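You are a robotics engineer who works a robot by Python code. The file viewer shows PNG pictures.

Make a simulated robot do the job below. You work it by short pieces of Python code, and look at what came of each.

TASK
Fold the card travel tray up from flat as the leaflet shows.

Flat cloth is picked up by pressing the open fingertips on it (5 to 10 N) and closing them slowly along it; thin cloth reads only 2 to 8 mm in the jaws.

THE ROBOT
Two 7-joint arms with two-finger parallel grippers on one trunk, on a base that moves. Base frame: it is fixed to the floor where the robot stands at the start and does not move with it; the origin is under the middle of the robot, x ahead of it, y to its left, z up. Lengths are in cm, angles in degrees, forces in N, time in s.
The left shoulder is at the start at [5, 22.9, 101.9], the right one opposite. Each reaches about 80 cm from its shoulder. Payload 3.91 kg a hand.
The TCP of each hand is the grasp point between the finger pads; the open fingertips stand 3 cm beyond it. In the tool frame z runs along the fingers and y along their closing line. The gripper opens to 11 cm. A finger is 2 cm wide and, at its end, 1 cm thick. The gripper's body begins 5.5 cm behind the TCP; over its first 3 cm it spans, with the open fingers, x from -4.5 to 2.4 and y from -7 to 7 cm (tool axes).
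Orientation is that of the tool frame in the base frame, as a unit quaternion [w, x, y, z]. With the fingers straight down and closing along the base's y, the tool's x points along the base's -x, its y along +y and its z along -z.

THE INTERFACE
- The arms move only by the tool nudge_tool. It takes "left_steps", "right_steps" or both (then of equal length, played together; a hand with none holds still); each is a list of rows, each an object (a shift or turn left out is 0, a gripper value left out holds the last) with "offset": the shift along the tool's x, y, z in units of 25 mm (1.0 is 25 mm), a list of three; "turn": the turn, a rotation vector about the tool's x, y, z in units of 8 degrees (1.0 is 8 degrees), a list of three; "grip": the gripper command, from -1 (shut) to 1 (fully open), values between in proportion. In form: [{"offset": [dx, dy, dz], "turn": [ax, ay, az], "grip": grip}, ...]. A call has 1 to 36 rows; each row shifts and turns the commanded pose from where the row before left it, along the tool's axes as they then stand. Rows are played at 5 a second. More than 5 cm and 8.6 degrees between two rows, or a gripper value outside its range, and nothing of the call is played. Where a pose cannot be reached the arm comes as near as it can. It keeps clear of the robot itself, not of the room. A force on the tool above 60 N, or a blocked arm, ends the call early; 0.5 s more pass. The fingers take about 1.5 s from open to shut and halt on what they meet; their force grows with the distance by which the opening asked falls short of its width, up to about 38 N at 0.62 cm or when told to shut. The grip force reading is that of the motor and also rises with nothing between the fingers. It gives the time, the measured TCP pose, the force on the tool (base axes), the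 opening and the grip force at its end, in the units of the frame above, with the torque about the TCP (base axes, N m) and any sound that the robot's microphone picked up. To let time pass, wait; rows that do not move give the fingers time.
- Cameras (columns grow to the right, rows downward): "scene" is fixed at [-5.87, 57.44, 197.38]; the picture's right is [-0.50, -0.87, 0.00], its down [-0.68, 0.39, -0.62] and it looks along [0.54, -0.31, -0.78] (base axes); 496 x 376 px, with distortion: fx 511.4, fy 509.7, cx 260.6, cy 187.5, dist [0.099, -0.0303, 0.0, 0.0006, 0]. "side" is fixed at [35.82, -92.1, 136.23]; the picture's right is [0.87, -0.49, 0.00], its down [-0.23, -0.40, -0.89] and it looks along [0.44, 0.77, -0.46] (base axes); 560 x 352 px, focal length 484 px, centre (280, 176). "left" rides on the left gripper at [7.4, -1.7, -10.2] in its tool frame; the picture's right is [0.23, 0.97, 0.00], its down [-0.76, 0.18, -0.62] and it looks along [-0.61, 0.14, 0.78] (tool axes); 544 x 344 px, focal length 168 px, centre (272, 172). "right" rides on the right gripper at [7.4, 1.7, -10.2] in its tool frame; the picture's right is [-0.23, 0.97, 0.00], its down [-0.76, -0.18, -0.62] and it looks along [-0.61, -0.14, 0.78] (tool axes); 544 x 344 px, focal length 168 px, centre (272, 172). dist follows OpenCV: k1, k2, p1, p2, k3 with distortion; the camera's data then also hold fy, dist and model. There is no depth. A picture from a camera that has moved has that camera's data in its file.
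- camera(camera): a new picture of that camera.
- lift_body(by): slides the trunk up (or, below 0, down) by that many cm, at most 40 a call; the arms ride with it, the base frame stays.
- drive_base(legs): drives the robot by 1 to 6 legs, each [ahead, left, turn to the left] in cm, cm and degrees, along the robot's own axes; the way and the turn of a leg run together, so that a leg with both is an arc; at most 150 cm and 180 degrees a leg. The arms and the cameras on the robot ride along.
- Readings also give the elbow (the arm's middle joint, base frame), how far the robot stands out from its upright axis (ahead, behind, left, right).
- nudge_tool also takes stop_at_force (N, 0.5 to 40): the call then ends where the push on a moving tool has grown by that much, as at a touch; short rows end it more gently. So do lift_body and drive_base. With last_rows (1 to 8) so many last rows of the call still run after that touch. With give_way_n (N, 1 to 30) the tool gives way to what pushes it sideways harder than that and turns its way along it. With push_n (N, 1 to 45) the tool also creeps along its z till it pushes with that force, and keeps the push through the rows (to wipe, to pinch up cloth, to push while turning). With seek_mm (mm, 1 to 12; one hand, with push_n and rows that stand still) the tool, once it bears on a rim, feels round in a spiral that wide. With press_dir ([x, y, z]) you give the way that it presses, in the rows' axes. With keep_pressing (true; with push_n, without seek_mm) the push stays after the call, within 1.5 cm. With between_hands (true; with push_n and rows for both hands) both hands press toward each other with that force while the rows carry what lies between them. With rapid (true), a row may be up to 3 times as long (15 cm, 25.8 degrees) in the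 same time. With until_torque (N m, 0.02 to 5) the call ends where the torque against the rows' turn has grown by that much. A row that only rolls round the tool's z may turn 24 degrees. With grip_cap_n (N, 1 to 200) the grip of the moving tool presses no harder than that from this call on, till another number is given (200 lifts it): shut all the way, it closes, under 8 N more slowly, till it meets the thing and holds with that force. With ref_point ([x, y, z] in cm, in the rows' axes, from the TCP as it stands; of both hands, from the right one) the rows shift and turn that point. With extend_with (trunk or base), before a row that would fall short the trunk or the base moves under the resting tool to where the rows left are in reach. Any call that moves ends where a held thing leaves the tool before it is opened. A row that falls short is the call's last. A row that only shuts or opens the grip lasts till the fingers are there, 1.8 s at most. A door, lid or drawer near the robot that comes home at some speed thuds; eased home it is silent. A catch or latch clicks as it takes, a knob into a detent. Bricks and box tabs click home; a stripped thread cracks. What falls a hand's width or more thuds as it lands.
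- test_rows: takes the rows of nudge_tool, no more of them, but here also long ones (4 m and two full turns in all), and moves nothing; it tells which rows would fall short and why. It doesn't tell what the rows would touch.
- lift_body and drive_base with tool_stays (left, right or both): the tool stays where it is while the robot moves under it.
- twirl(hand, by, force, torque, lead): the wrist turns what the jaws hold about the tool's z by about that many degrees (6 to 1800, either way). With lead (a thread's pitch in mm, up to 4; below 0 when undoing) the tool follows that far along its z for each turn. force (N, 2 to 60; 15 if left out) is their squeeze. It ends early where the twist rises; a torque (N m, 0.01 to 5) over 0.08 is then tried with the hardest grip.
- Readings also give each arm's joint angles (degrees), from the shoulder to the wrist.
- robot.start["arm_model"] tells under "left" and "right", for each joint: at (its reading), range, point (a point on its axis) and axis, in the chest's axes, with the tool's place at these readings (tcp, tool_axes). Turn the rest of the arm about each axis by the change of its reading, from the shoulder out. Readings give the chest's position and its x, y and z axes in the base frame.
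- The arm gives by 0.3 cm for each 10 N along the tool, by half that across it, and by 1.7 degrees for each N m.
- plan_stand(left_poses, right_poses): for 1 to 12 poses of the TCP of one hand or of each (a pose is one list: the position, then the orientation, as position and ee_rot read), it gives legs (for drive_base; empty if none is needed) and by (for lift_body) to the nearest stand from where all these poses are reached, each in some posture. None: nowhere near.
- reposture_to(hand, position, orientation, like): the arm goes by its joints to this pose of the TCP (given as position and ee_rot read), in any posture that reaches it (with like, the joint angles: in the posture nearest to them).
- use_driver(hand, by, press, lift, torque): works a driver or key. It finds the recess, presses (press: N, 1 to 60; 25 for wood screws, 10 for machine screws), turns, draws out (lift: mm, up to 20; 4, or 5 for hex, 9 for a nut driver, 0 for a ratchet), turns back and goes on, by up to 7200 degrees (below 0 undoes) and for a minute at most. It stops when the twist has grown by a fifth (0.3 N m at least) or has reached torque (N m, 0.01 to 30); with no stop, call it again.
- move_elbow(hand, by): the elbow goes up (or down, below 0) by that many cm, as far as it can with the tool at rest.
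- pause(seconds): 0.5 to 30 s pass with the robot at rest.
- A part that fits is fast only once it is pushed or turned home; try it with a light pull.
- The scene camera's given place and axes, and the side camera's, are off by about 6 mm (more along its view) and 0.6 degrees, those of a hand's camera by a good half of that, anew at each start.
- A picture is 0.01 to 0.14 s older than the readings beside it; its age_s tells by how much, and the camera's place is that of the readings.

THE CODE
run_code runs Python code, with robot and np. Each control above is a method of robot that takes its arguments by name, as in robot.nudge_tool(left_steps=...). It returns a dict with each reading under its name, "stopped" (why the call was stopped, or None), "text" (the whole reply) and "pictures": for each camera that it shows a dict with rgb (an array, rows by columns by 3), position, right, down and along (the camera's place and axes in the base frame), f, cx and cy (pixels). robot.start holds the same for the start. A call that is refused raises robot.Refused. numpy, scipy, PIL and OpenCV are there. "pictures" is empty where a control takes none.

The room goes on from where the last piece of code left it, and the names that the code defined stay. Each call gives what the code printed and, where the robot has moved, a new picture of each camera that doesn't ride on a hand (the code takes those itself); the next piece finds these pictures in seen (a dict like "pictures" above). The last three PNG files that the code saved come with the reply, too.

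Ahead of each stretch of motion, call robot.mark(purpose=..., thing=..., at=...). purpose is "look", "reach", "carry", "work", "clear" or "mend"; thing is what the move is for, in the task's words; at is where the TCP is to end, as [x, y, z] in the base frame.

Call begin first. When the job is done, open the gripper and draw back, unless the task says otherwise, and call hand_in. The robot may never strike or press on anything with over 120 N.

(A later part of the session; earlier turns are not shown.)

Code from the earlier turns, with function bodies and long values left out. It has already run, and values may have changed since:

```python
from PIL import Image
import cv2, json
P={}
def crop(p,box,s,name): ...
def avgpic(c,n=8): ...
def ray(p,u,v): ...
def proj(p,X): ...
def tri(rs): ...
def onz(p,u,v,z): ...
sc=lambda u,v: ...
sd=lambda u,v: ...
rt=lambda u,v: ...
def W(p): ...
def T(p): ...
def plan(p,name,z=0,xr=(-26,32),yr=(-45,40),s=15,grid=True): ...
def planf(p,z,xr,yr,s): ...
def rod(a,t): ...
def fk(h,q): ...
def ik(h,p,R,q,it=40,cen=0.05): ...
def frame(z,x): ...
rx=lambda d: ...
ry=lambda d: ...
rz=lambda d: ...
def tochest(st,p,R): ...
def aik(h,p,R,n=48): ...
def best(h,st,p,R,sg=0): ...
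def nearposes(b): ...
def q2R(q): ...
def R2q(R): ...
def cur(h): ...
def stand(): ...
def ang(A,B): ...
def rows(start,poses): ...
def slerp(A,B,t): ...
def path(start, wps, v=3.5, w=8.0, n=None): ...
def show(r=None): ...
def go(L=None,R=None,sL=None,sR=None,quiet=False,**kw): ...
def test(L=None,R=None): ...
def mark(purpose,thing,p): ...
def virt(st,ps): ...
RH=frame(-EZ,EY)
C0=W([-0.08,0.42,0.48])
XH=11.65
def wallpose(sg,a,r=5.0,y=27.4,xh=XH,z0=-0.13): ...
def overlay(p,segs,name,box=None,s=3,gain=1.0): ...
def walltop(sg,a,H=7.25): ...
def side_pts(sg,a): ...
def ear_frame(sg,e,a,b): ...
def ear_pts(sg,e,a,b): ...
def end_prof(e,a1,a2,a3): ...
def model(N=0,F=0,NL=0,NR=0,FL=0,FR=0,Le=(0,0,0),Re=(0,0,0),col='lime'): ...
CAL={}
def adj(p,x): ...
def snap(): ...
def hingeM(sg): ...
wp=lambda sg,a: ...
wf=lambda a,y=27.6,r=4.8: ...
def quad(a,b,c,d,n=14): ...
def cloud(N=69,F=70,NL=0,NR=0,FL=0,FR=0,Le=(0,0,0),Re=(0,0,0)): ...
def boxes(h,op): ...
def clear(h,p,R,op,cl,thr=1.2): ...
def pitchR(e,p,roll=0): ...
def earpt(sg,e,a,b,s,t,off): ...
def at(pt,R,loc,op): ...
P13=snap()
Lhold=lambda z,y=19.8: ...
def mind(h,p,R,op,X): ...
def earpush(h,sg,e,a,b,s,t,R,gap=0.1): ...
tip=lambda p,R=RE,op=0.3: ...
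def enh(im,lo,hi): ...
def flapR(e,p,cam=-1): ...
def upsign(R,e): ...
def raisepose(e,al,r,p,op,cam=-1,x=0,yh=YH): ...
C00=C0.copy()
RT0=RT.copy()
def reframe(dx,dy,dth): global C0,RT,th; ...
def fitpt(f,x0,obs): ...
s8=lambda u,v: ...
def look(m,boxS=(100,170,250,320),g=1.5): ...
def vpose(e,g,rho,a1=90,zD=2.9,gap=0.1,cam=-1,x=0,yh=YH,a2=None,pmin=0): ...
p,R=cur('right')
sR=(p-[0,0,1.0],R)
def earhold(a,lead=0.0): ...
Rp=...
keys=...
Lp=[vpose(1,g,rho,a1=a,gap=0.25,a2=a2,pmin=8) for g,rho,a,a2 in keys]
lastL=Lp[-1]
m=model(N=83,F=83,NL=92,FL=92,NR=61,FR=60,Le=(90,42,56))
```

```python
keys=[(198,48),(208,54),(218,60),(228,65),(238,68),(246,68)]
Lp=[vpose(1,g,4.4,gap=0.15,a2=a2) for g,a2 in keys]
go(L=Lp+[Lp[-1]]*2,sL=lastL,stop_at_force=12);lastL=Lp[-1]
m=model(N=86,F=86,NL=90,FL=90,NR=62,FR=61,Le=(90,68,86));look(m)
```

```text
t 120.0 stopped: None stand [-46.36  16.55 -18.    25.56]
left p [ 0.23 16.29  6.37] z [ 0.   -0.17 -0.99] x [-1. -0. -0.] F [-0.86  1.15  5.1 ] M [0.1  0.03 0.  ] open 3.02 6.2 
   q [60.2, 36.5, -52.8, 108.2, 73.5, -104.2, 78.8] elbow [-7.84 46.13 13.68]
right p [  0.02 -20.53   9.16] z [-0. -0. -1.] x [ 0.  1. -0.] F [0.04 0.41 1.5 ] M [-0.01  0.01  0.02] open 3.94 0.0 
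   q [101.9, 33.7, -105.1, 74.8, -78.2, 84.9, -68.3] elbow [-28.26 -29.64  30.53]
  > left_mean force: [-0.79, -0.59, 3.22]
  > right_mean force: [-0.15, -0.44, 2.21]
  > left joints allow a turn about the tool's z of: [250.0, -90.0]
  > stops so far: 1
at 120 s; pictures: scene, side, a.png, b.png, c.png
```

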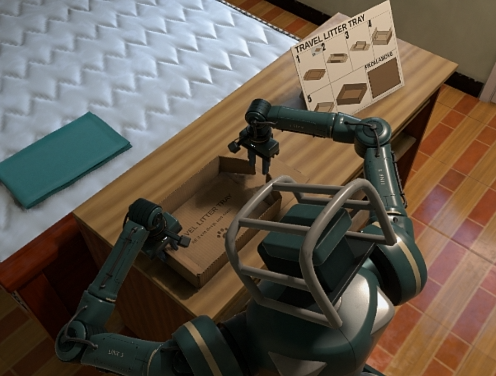

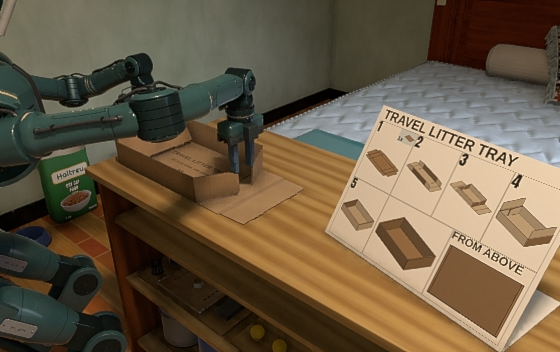

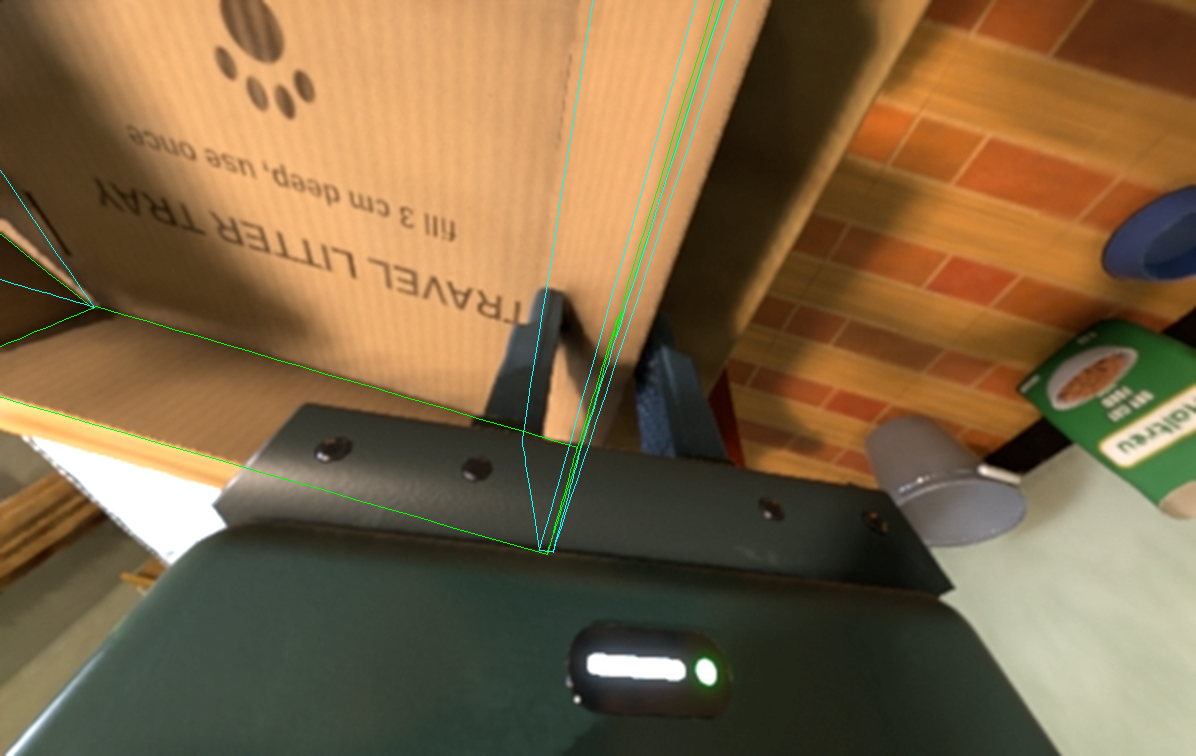

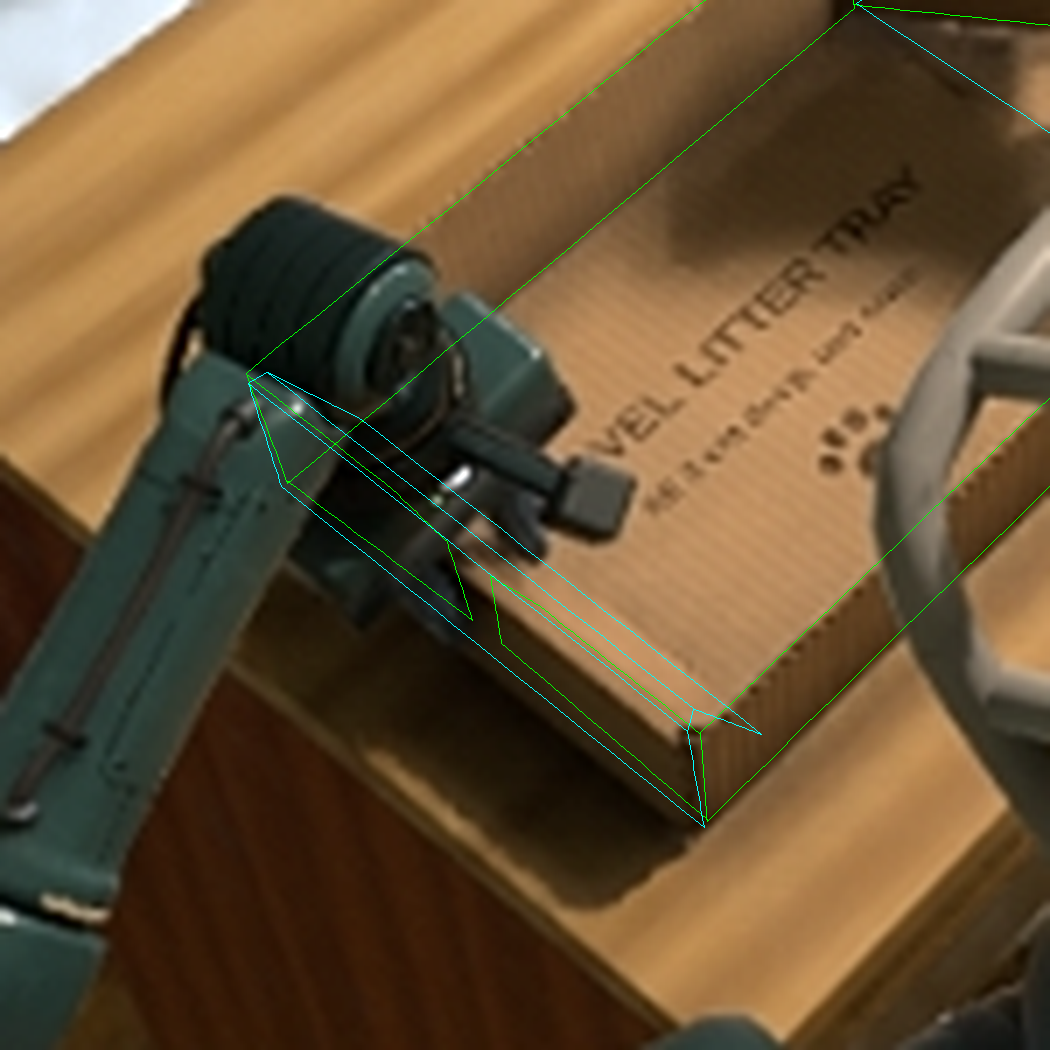

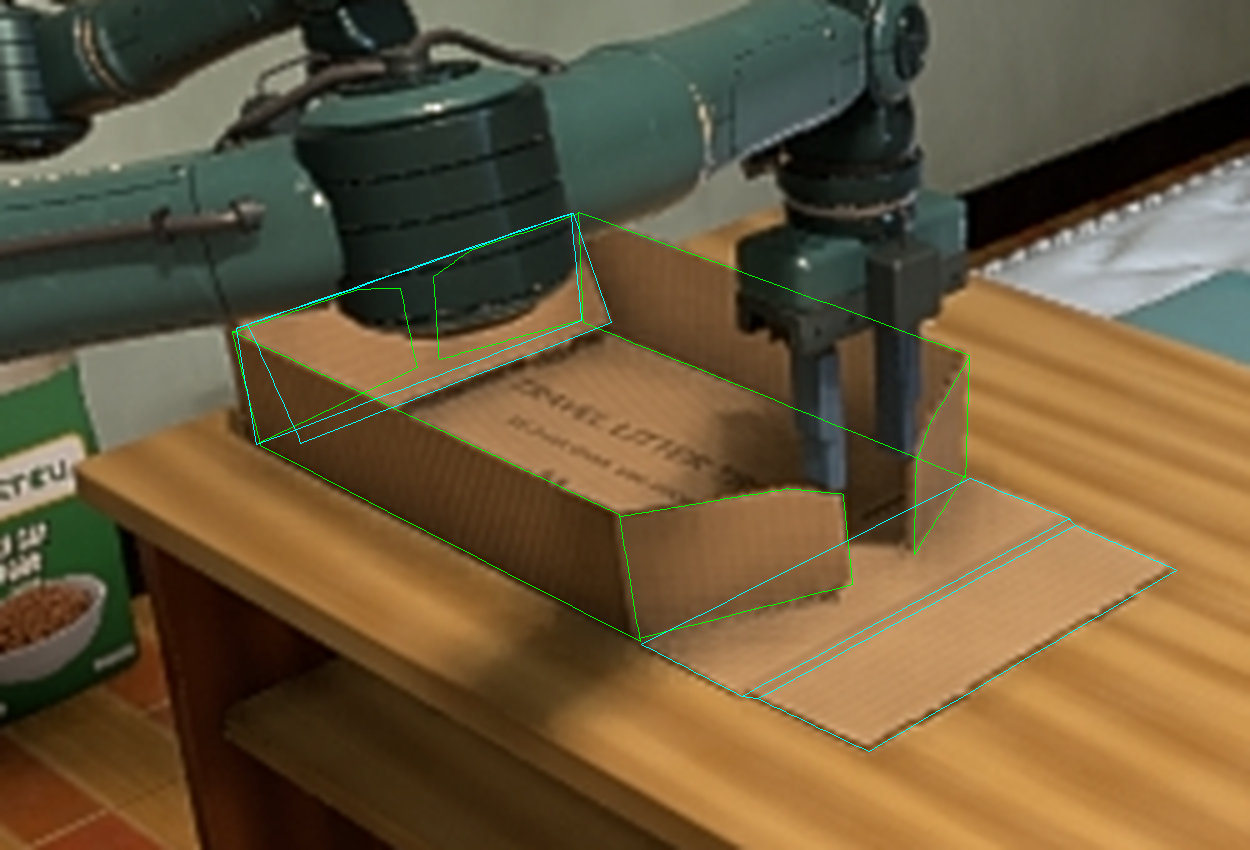

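```python
print(lastL)
Lp=[(np.array([0,16.3,6.25]),flapR(1,83),2.5),(np.array([0,16.45,6.2]),flapR(1,86),2.0),(np.array([0,16.6,6.15]),flapR(1,88),1.5),(np.array([0,16.7,6.1]),flapR(1,90),1.0),(np.array([0,16.7,6.1]),flapR(1,90),0)]
mark('work','left inner wall: press the tabs into their slots',Lp[-1][0])
go(L=Lp+[Lp[-1]]*2,sL=lastL,grip_cap_n=28);lastL=Lp[-1]
m=model(N=87,F=87,NL=90,FL=90,NR=62,FR=61,Le=(90,90,90));look(m);crop(P['left'],(160,0,420,230),5,'a.png')
```

```text
(array([ 0.  , 16.16,  6.11]), array([[-1.  ,  0.  ,  0.  ],
       [ 0.  ,  0.99, -0.17],
       [ 0.  , -0.17, -0.99]]), np.float64(2.9470906480823817))
t 121.8 stopped: None stand [-46.36  16.55 -18.    25.58]
left p [ 0.22 16.74  6.32] z [ 0.   -0.02 -1.  ] x [-1. -0. -0.] F [ 0.07 -1.3   4.8 ] M [-0.72  0.11 -0.04] open 1.97 23.5 
   q [68.9, 35.8, -63.5, 105.3, 76.8, -106.3, 81.6] elbow [-6.08 45.08 16.8 ]
right p [  0.03 -20.55   9.12] z [-0. -0. -1.] x [ 0.  1. -0.] F [ 0.52 -0.93  0.4 ] M [-0.   -0.01 -0.01] open 3.94 0.2 
   q [101.9, 33.7, -105.1, 74.8, -78.2, 84.8, -68.4] elbow [-28.26 -29.64  30.53]
  > left_mean force: [0.28, -1.6, 3.58]
  > right_mean force: [-0.06, -0.06, 1.11]
  > left joints allow a turn about the tool's z of: [250.0, -90.0]
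  > stops so far: 1
at 122 s; pictures: scene, side, b.png, c.png, a.png
```

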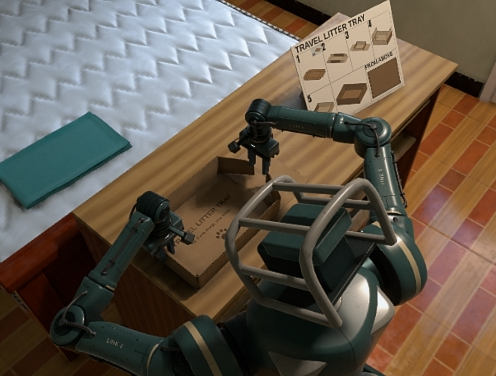

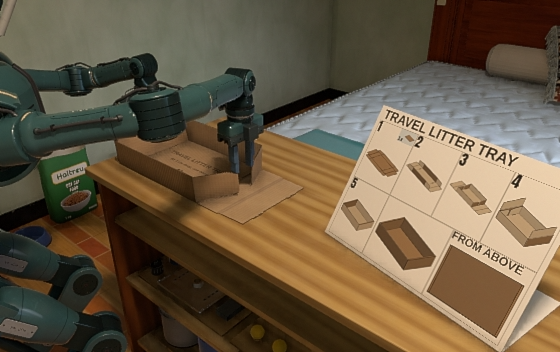

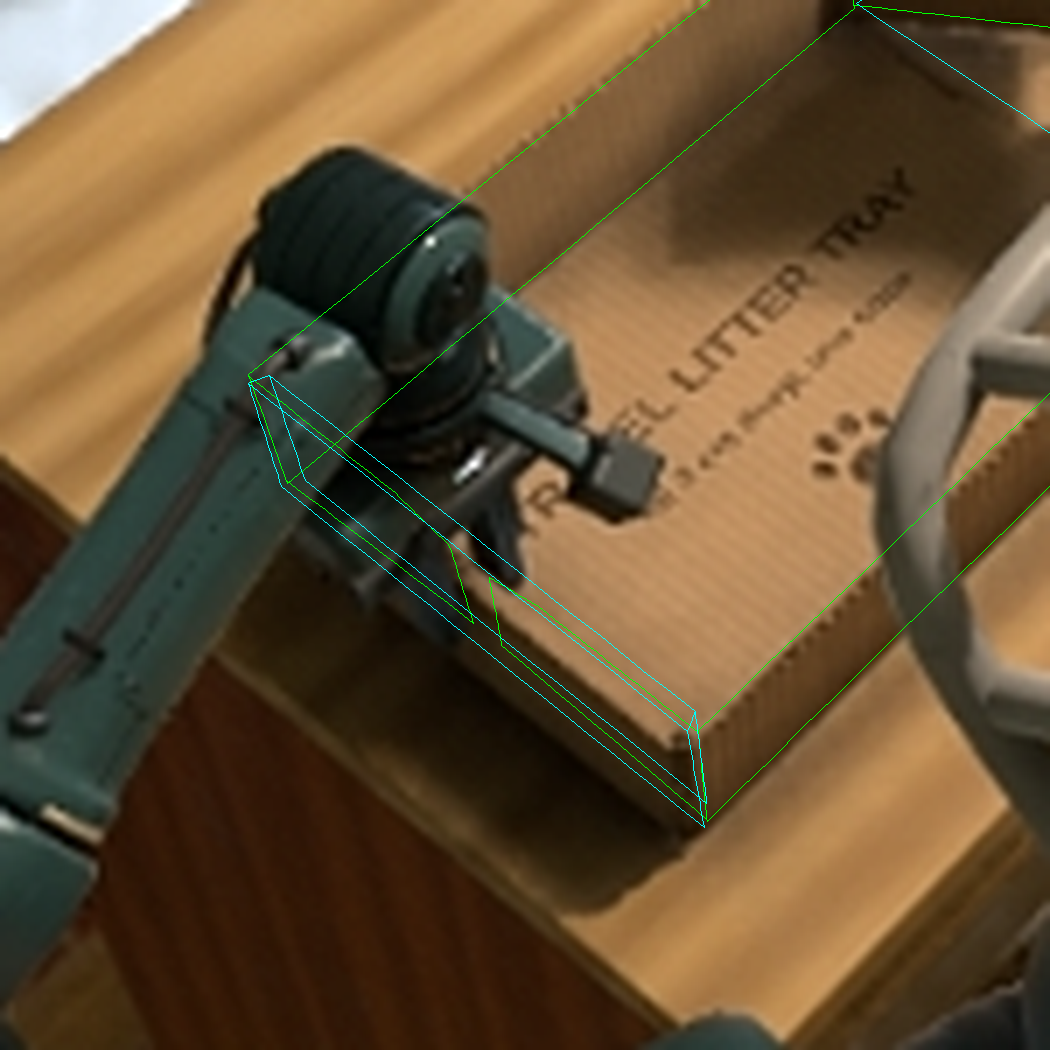

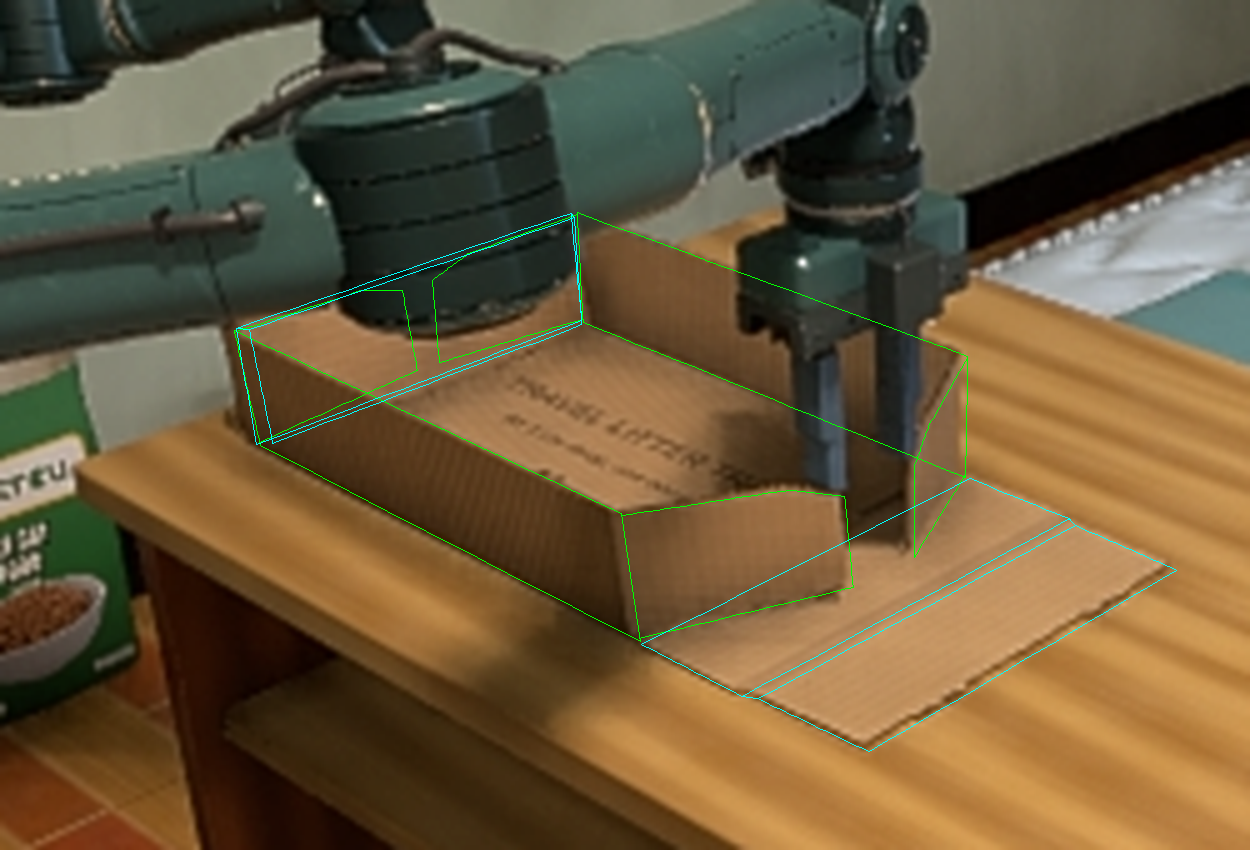

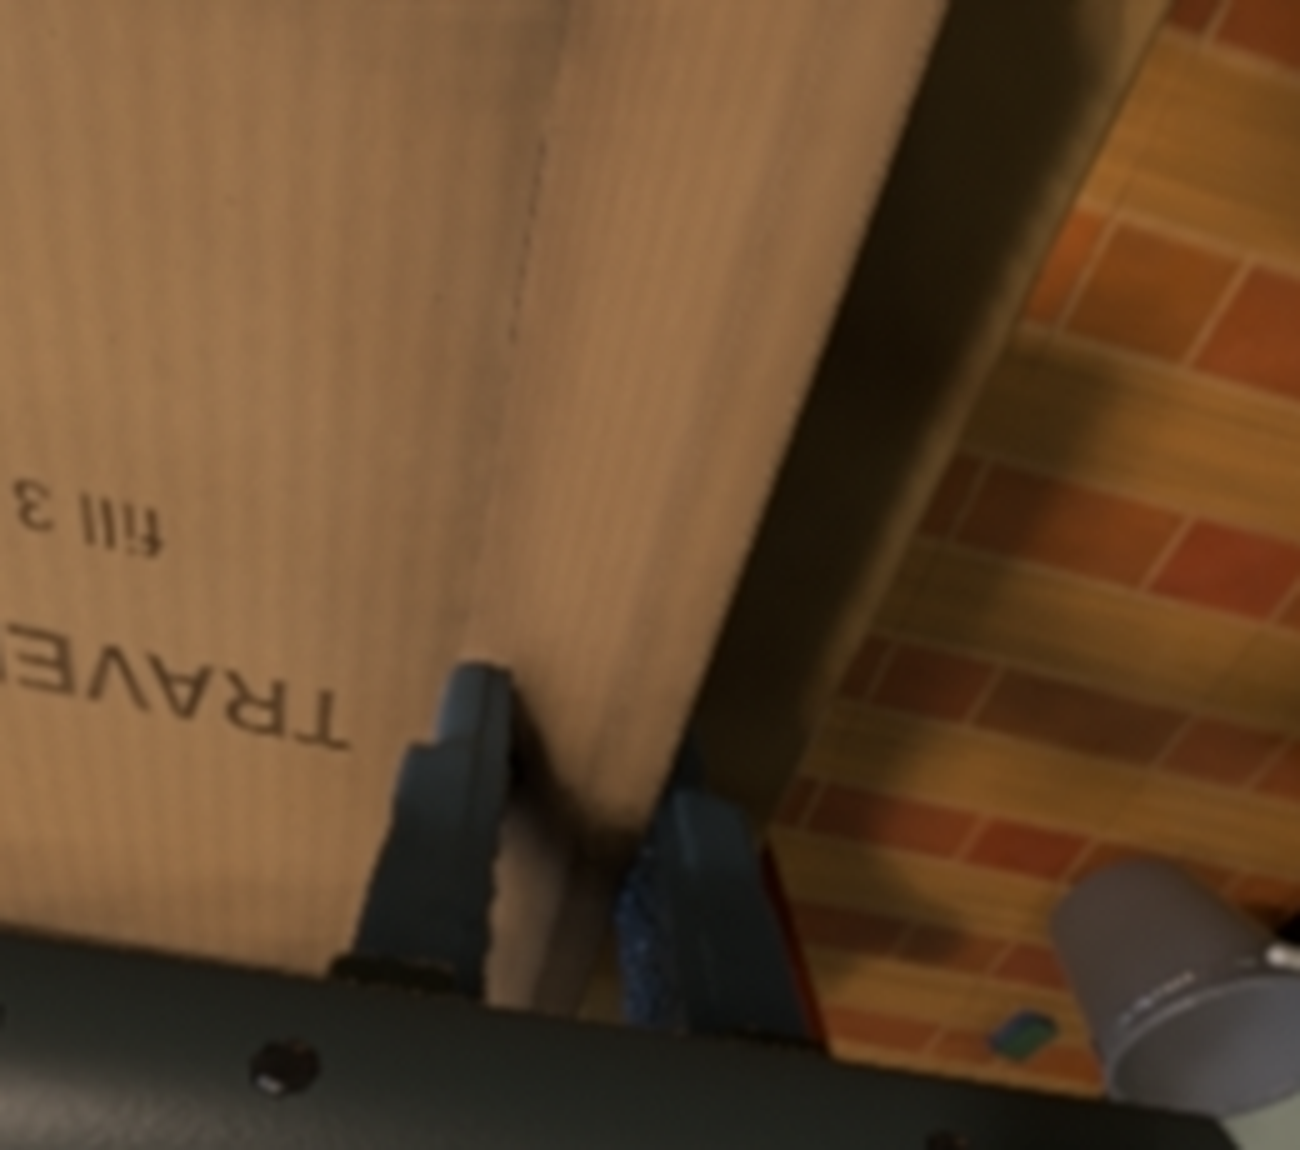

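```python
def planarr(p,xr,yr,s,z=0,C=None,Rm=None):
    xs=np.arange(xr[1],xr[0],-1/s); ys=np.arange(yr[1],yr[0],-1/s)
    X,Y=np.meshgrid(xs,ys,indexing='ij');Q=np.stack([X,Y,0*X+z],-1)
    Pw=W(Q) if C is None else C+Q@Rm.T
    uv=proj(p,Pw).astype(np.float32)-0.5
    return cv2.remap(p['rgb'],uv[...,0],uv[...,1],cv2.INTER_CUBIC)
plan(P['left'],'a.png',xr=(-10,14),yr=(-6,22),s=40)
A=planarr(P13['left'],(-10,14),(-6,22),40,C=C00,Rm=RT0);Image.fromarray(A).save('b.png')
for u,v in ((545,140),(512,345)): print('tab',T(onz(P['left'],160+u/5,v/5,C0[2])))
for u,v in ((945,0),(690,730)): print('outer top',T(onz(P['left'],160+u/5,v/5,C0[2]+7.1)))
for u,v in ((835,0),(655,690)): print('H2',T(onz(P['left'],160+u/5,v/5,C0[2]+7.3)))
enh(Image.fromarray(P['left']['rgb']).crop((200,0,380,210)).resize((1080,1260),Image.LANCZOS),50,170).save('c.png')
```

```text
tab [-7.74 14.54  0.  ]
tab [-5.05 14.57  0.  ]
outer top [-9.03 17.7   7.1 ]
outer top [-2.39 17.86  7.1 ]
H2 [-8.8  16.82  7.3 ]
H2 [-2.91 17.22  7.3 ]
at 122 s; pictures: a.png, b.png, c.png
```

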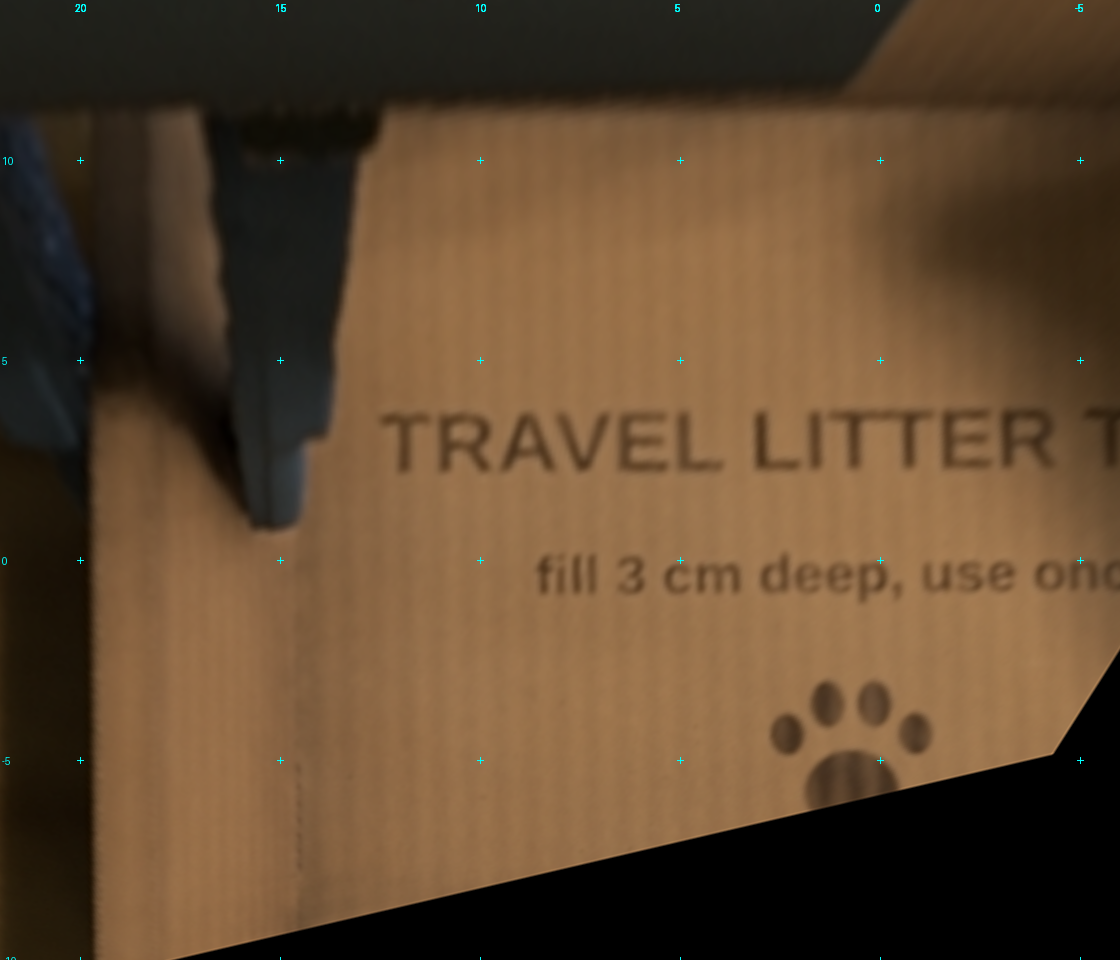

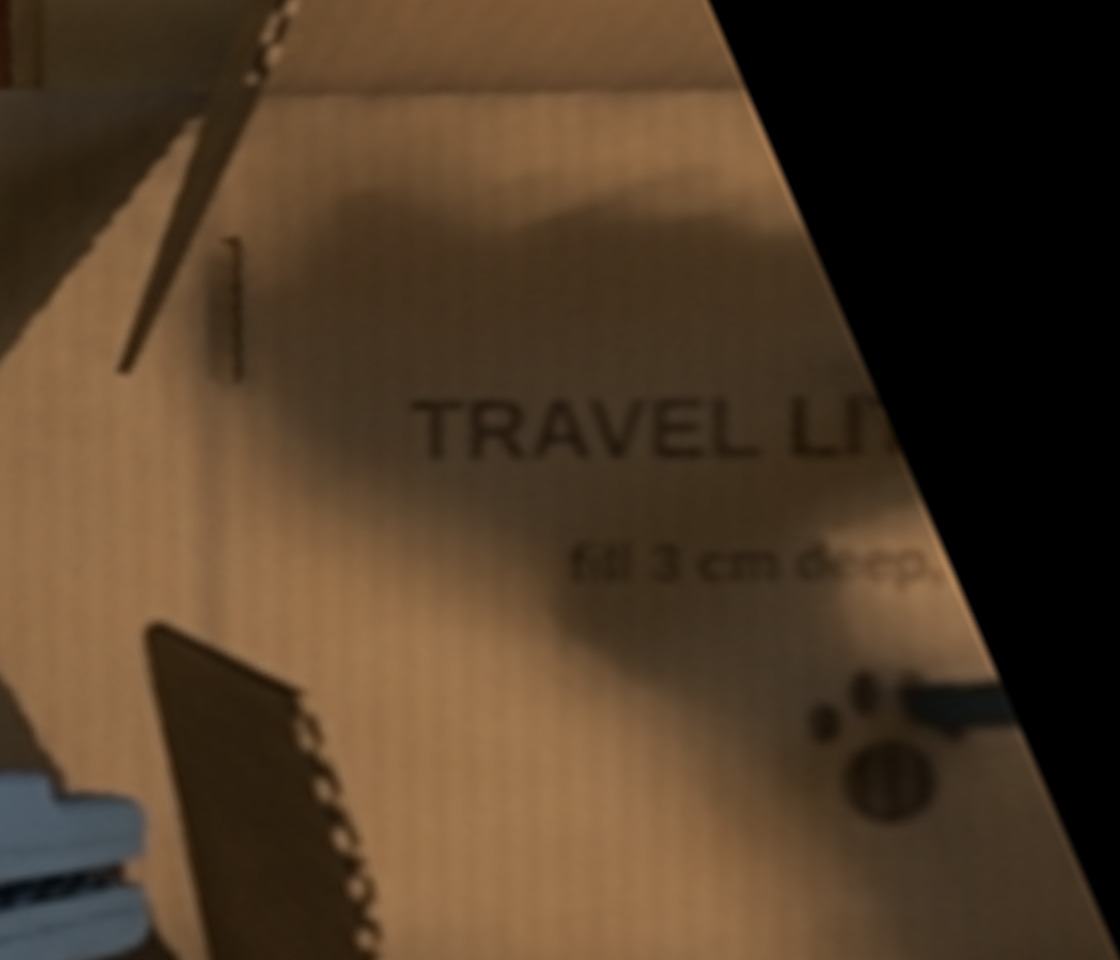

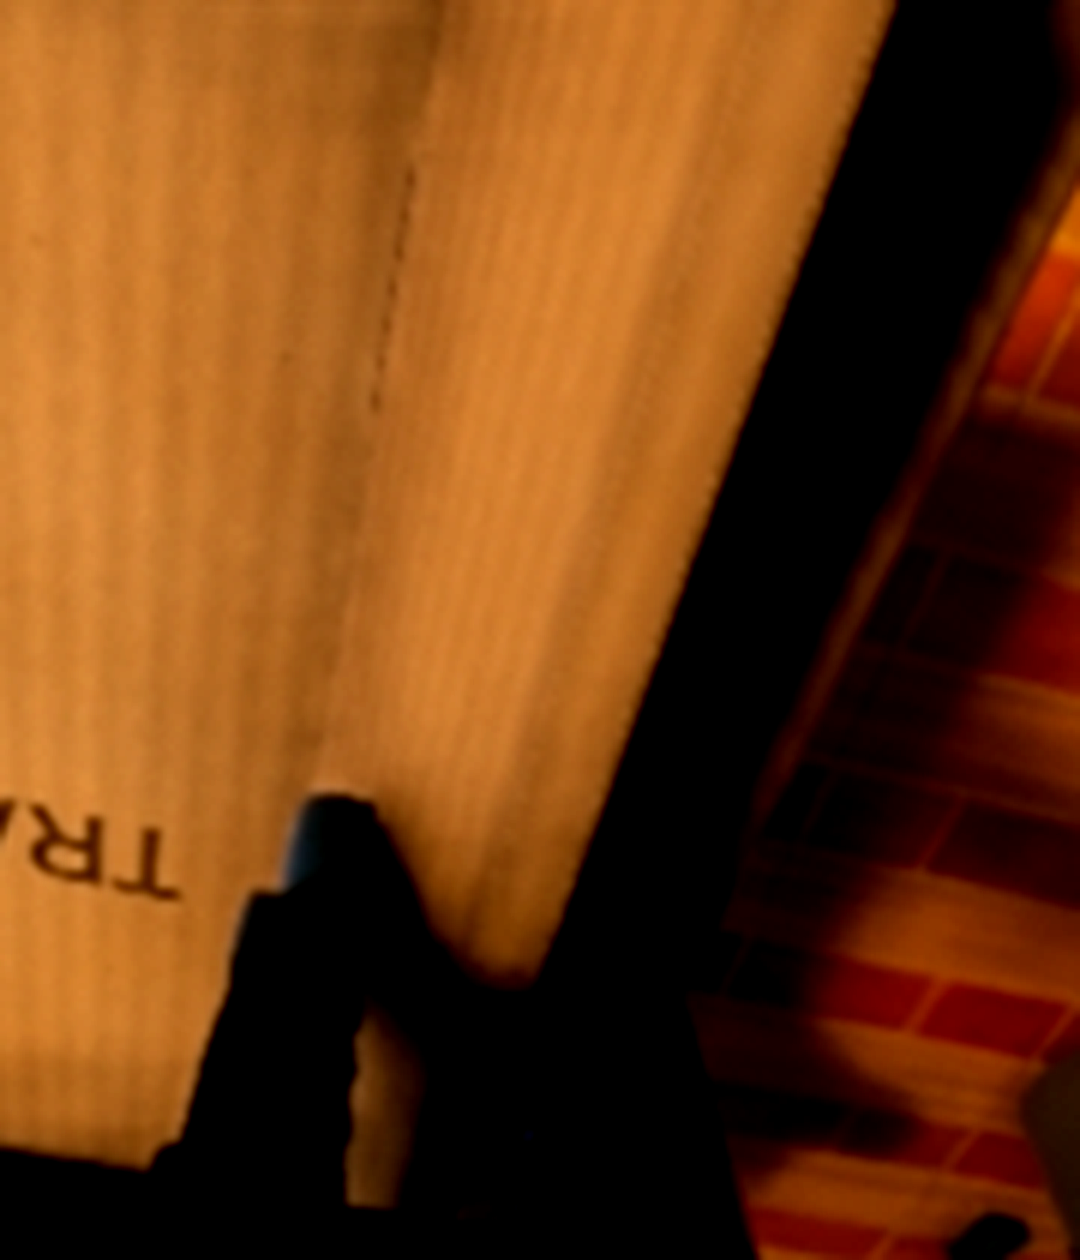

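```python
Dp=np.array([0,17.68,3.1])
Lp=[at(Dp,flapR(1,p),[0,o/2,3],0) for p,o in ((88,1.9),(86,1.8),(84,1.7),(82,1.6),(81,1.5))]
go(L=Lp+[Lp[-1]]*2,sL=lastL);lastL=Lp[-1]
look(m);enh(Image.fromarray(P['left']['rgb']).crop((200,0,380,210)).resize((1080,1260),Image.LANCZOS),30,170).save('a.png')
```

```text
t 123.5 stopped: None stand [-46.36  16.55 -18.    25.59]
left p [-0.02 17.54  6.36] z [ 0.   -0.15 -0.99] x [-1. -0. -0.] F [-0.07 -1.99  3.4 ] M [-0.04  0.04 -0.01] open 1.9 22.5 
   q [68.6, 42.0, -63.7, 109.1, 79.8, -97.4, 80.2] elbow [-6.85 48.27 17.43]
right p [ -0.04 -20.66   9.08] z [-0. -0. -1.] x [ 0.  1. -0.] F [ 0.95 -0.02  0.3 ] M [-0.   -0.03 -0.04] open 3.95 0.0 
   q [101.9, 33.7, -105.1, 74.8, -78.3, 84.8, -68.3] elbow [-28.26 -29.64  30.53]
  > left_mean force: [-0.39, -1.08, 4.92]
  > right_mean force: [0.07, 0.23, 0.23]
  > left joints allow a turn about the tool's z of: [250.0, -90.0]
  > stops so far: 1
at 124 s; pictures: scene, side, b.png, c.png, a.png
```

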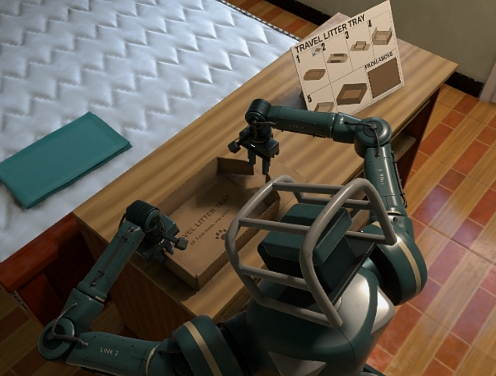

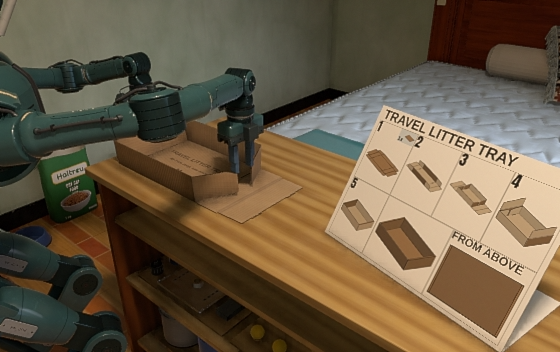

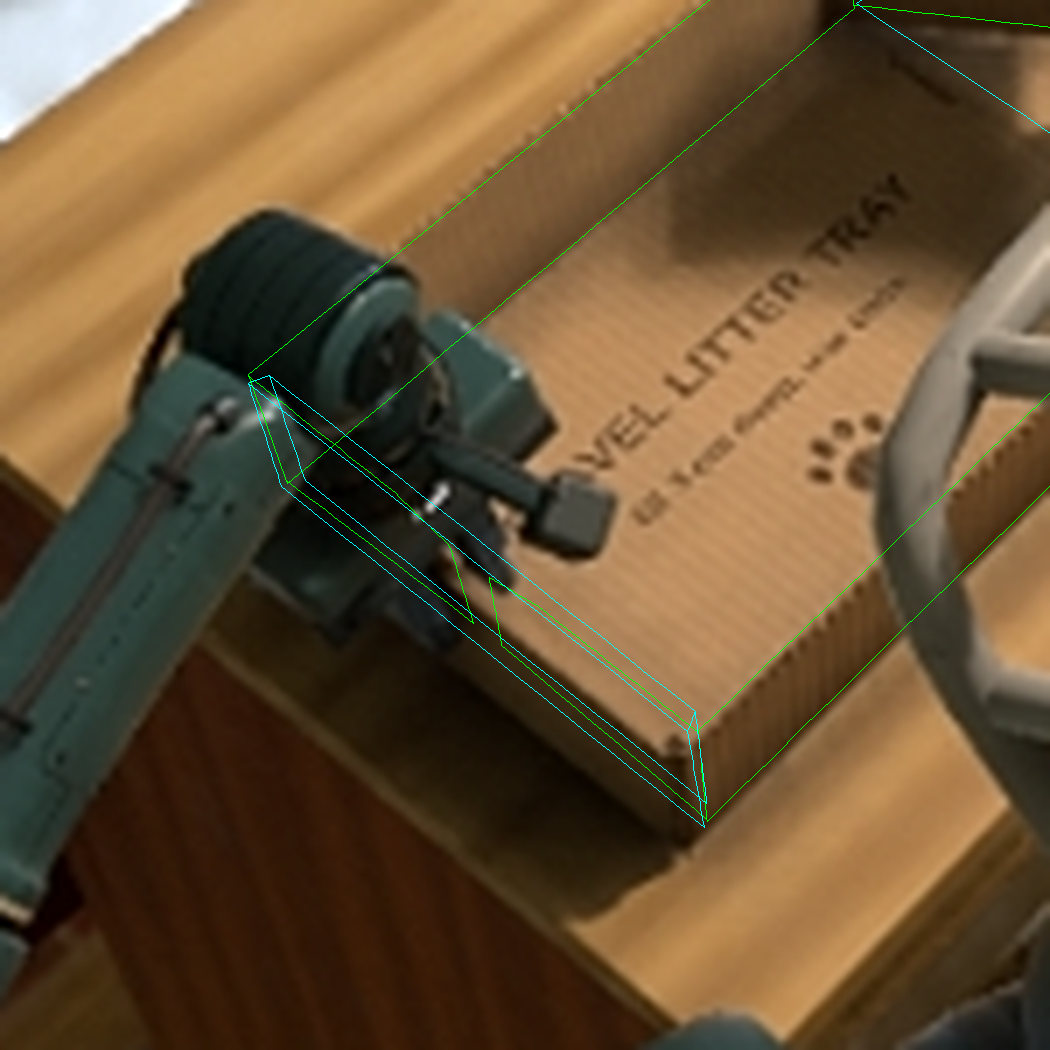

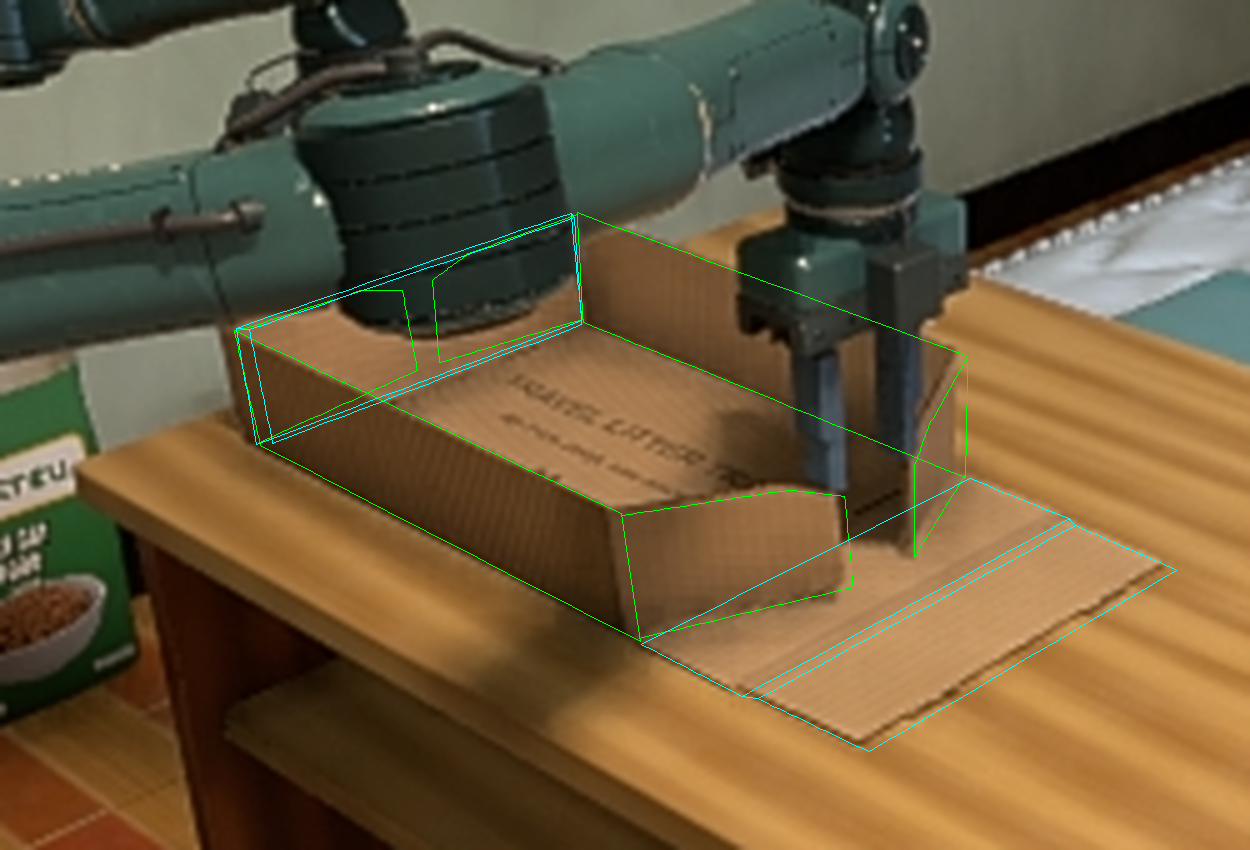

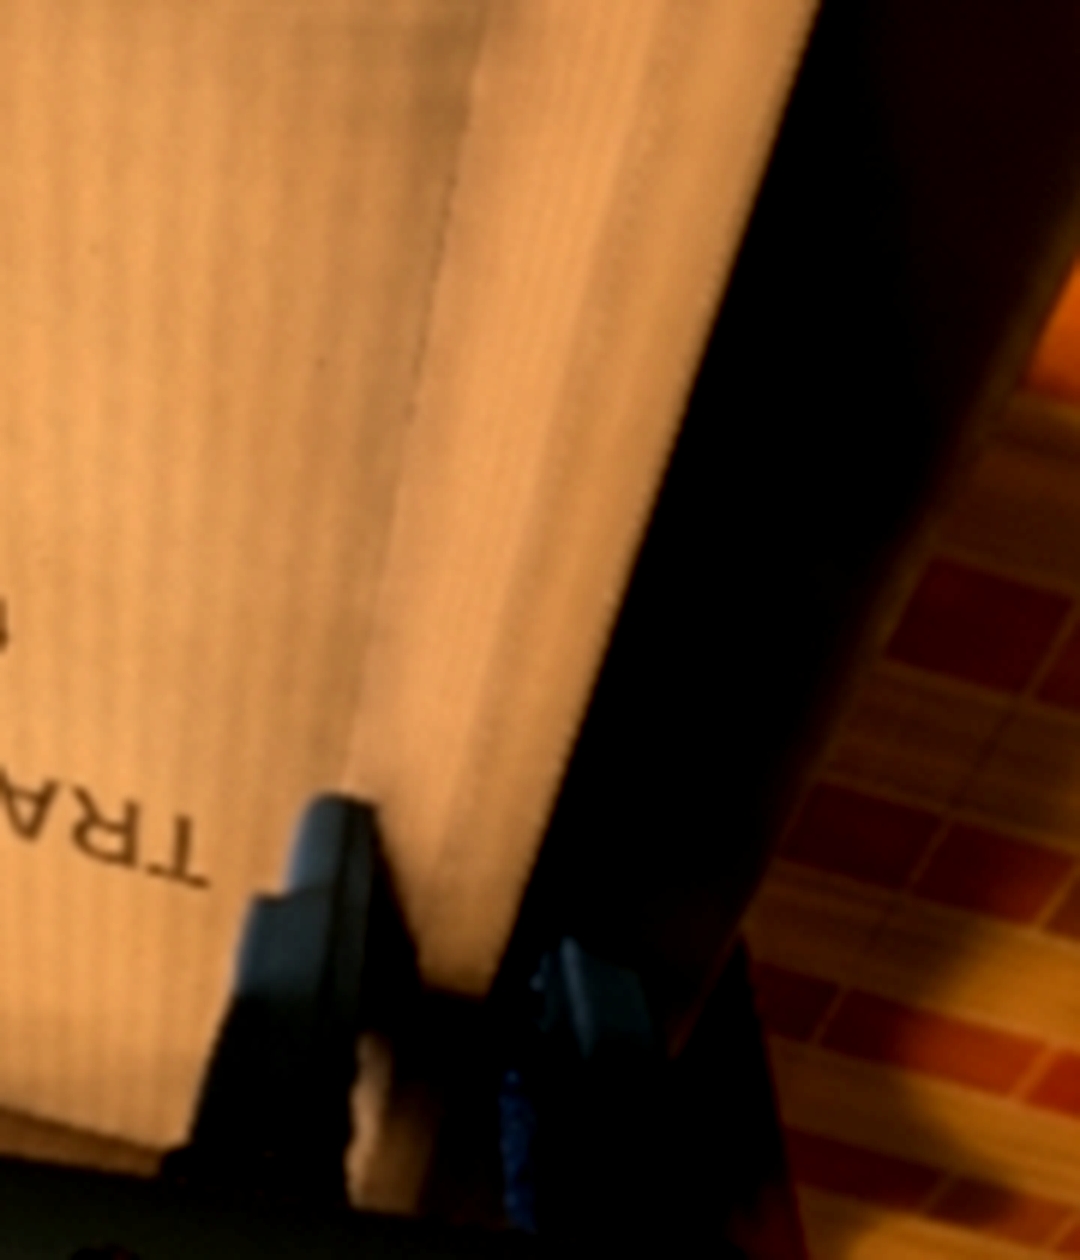

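```python
P['left']=avgpic('left',24)
for nm,(u,v) in dict(tab1=(455,180),tab2=(412,420),Tend=(210,885)).items(): print(nm,T(onz(P['left'],200+u/6,v/6,C0[2])))
for z in (7.1,7.4,7.7):
    print(z,'outer',[T(onz(P['left'],200+u/6,v/6,C0[2]+z))[:2] for u,v in ((820,0),(487,990))],'H2',[T(onz(P['left'],200+u/6,v/6,C0[2]+z))[:2] for u,v in ((665,0),(425,900))])
print(T(P['left']['position']))
plan(P['left'],'a.png',xr=(-10,14),yr=(-6,22),s=40)
P['scene']=adj(avgpic('scene',24),CAL['scene']);P['side']=adj(avgpic('side',24),CAL['side'])
overlay(P['scene'],[],'b.png',(165,245,220,300),18,gain=1.5);overlay(P['right'],[],'c.png',None,2.2,gain=1.5)
```

```text
tab1 [-7.79 14.76  0.  ]
tab2 [-5.09 14.8   0.  ]
Tend [ 3.51 12.65  0.  ]
7.1 outer [array([-8.98, 17.86]), array([-0.73, 17.86])] H2 [array([-8.77, 16.88]), array([-1.65, 16.9 ])]
7.4 outer [array([-8.93, 17.84]), array([-0.93, 17.84])] H2 [array([-8.72, 16.89]), array([-1.83, 16.91])]
7.7 outer [array([-8.87, 17.81]), array([-1.14, 17.81])] H2 [array([-8.68, 16.89]), array([-2.  , 16.91])]
[-7.26 17.06 16.68]
at 124 s; pictures: a.png, b.png, c.png
```

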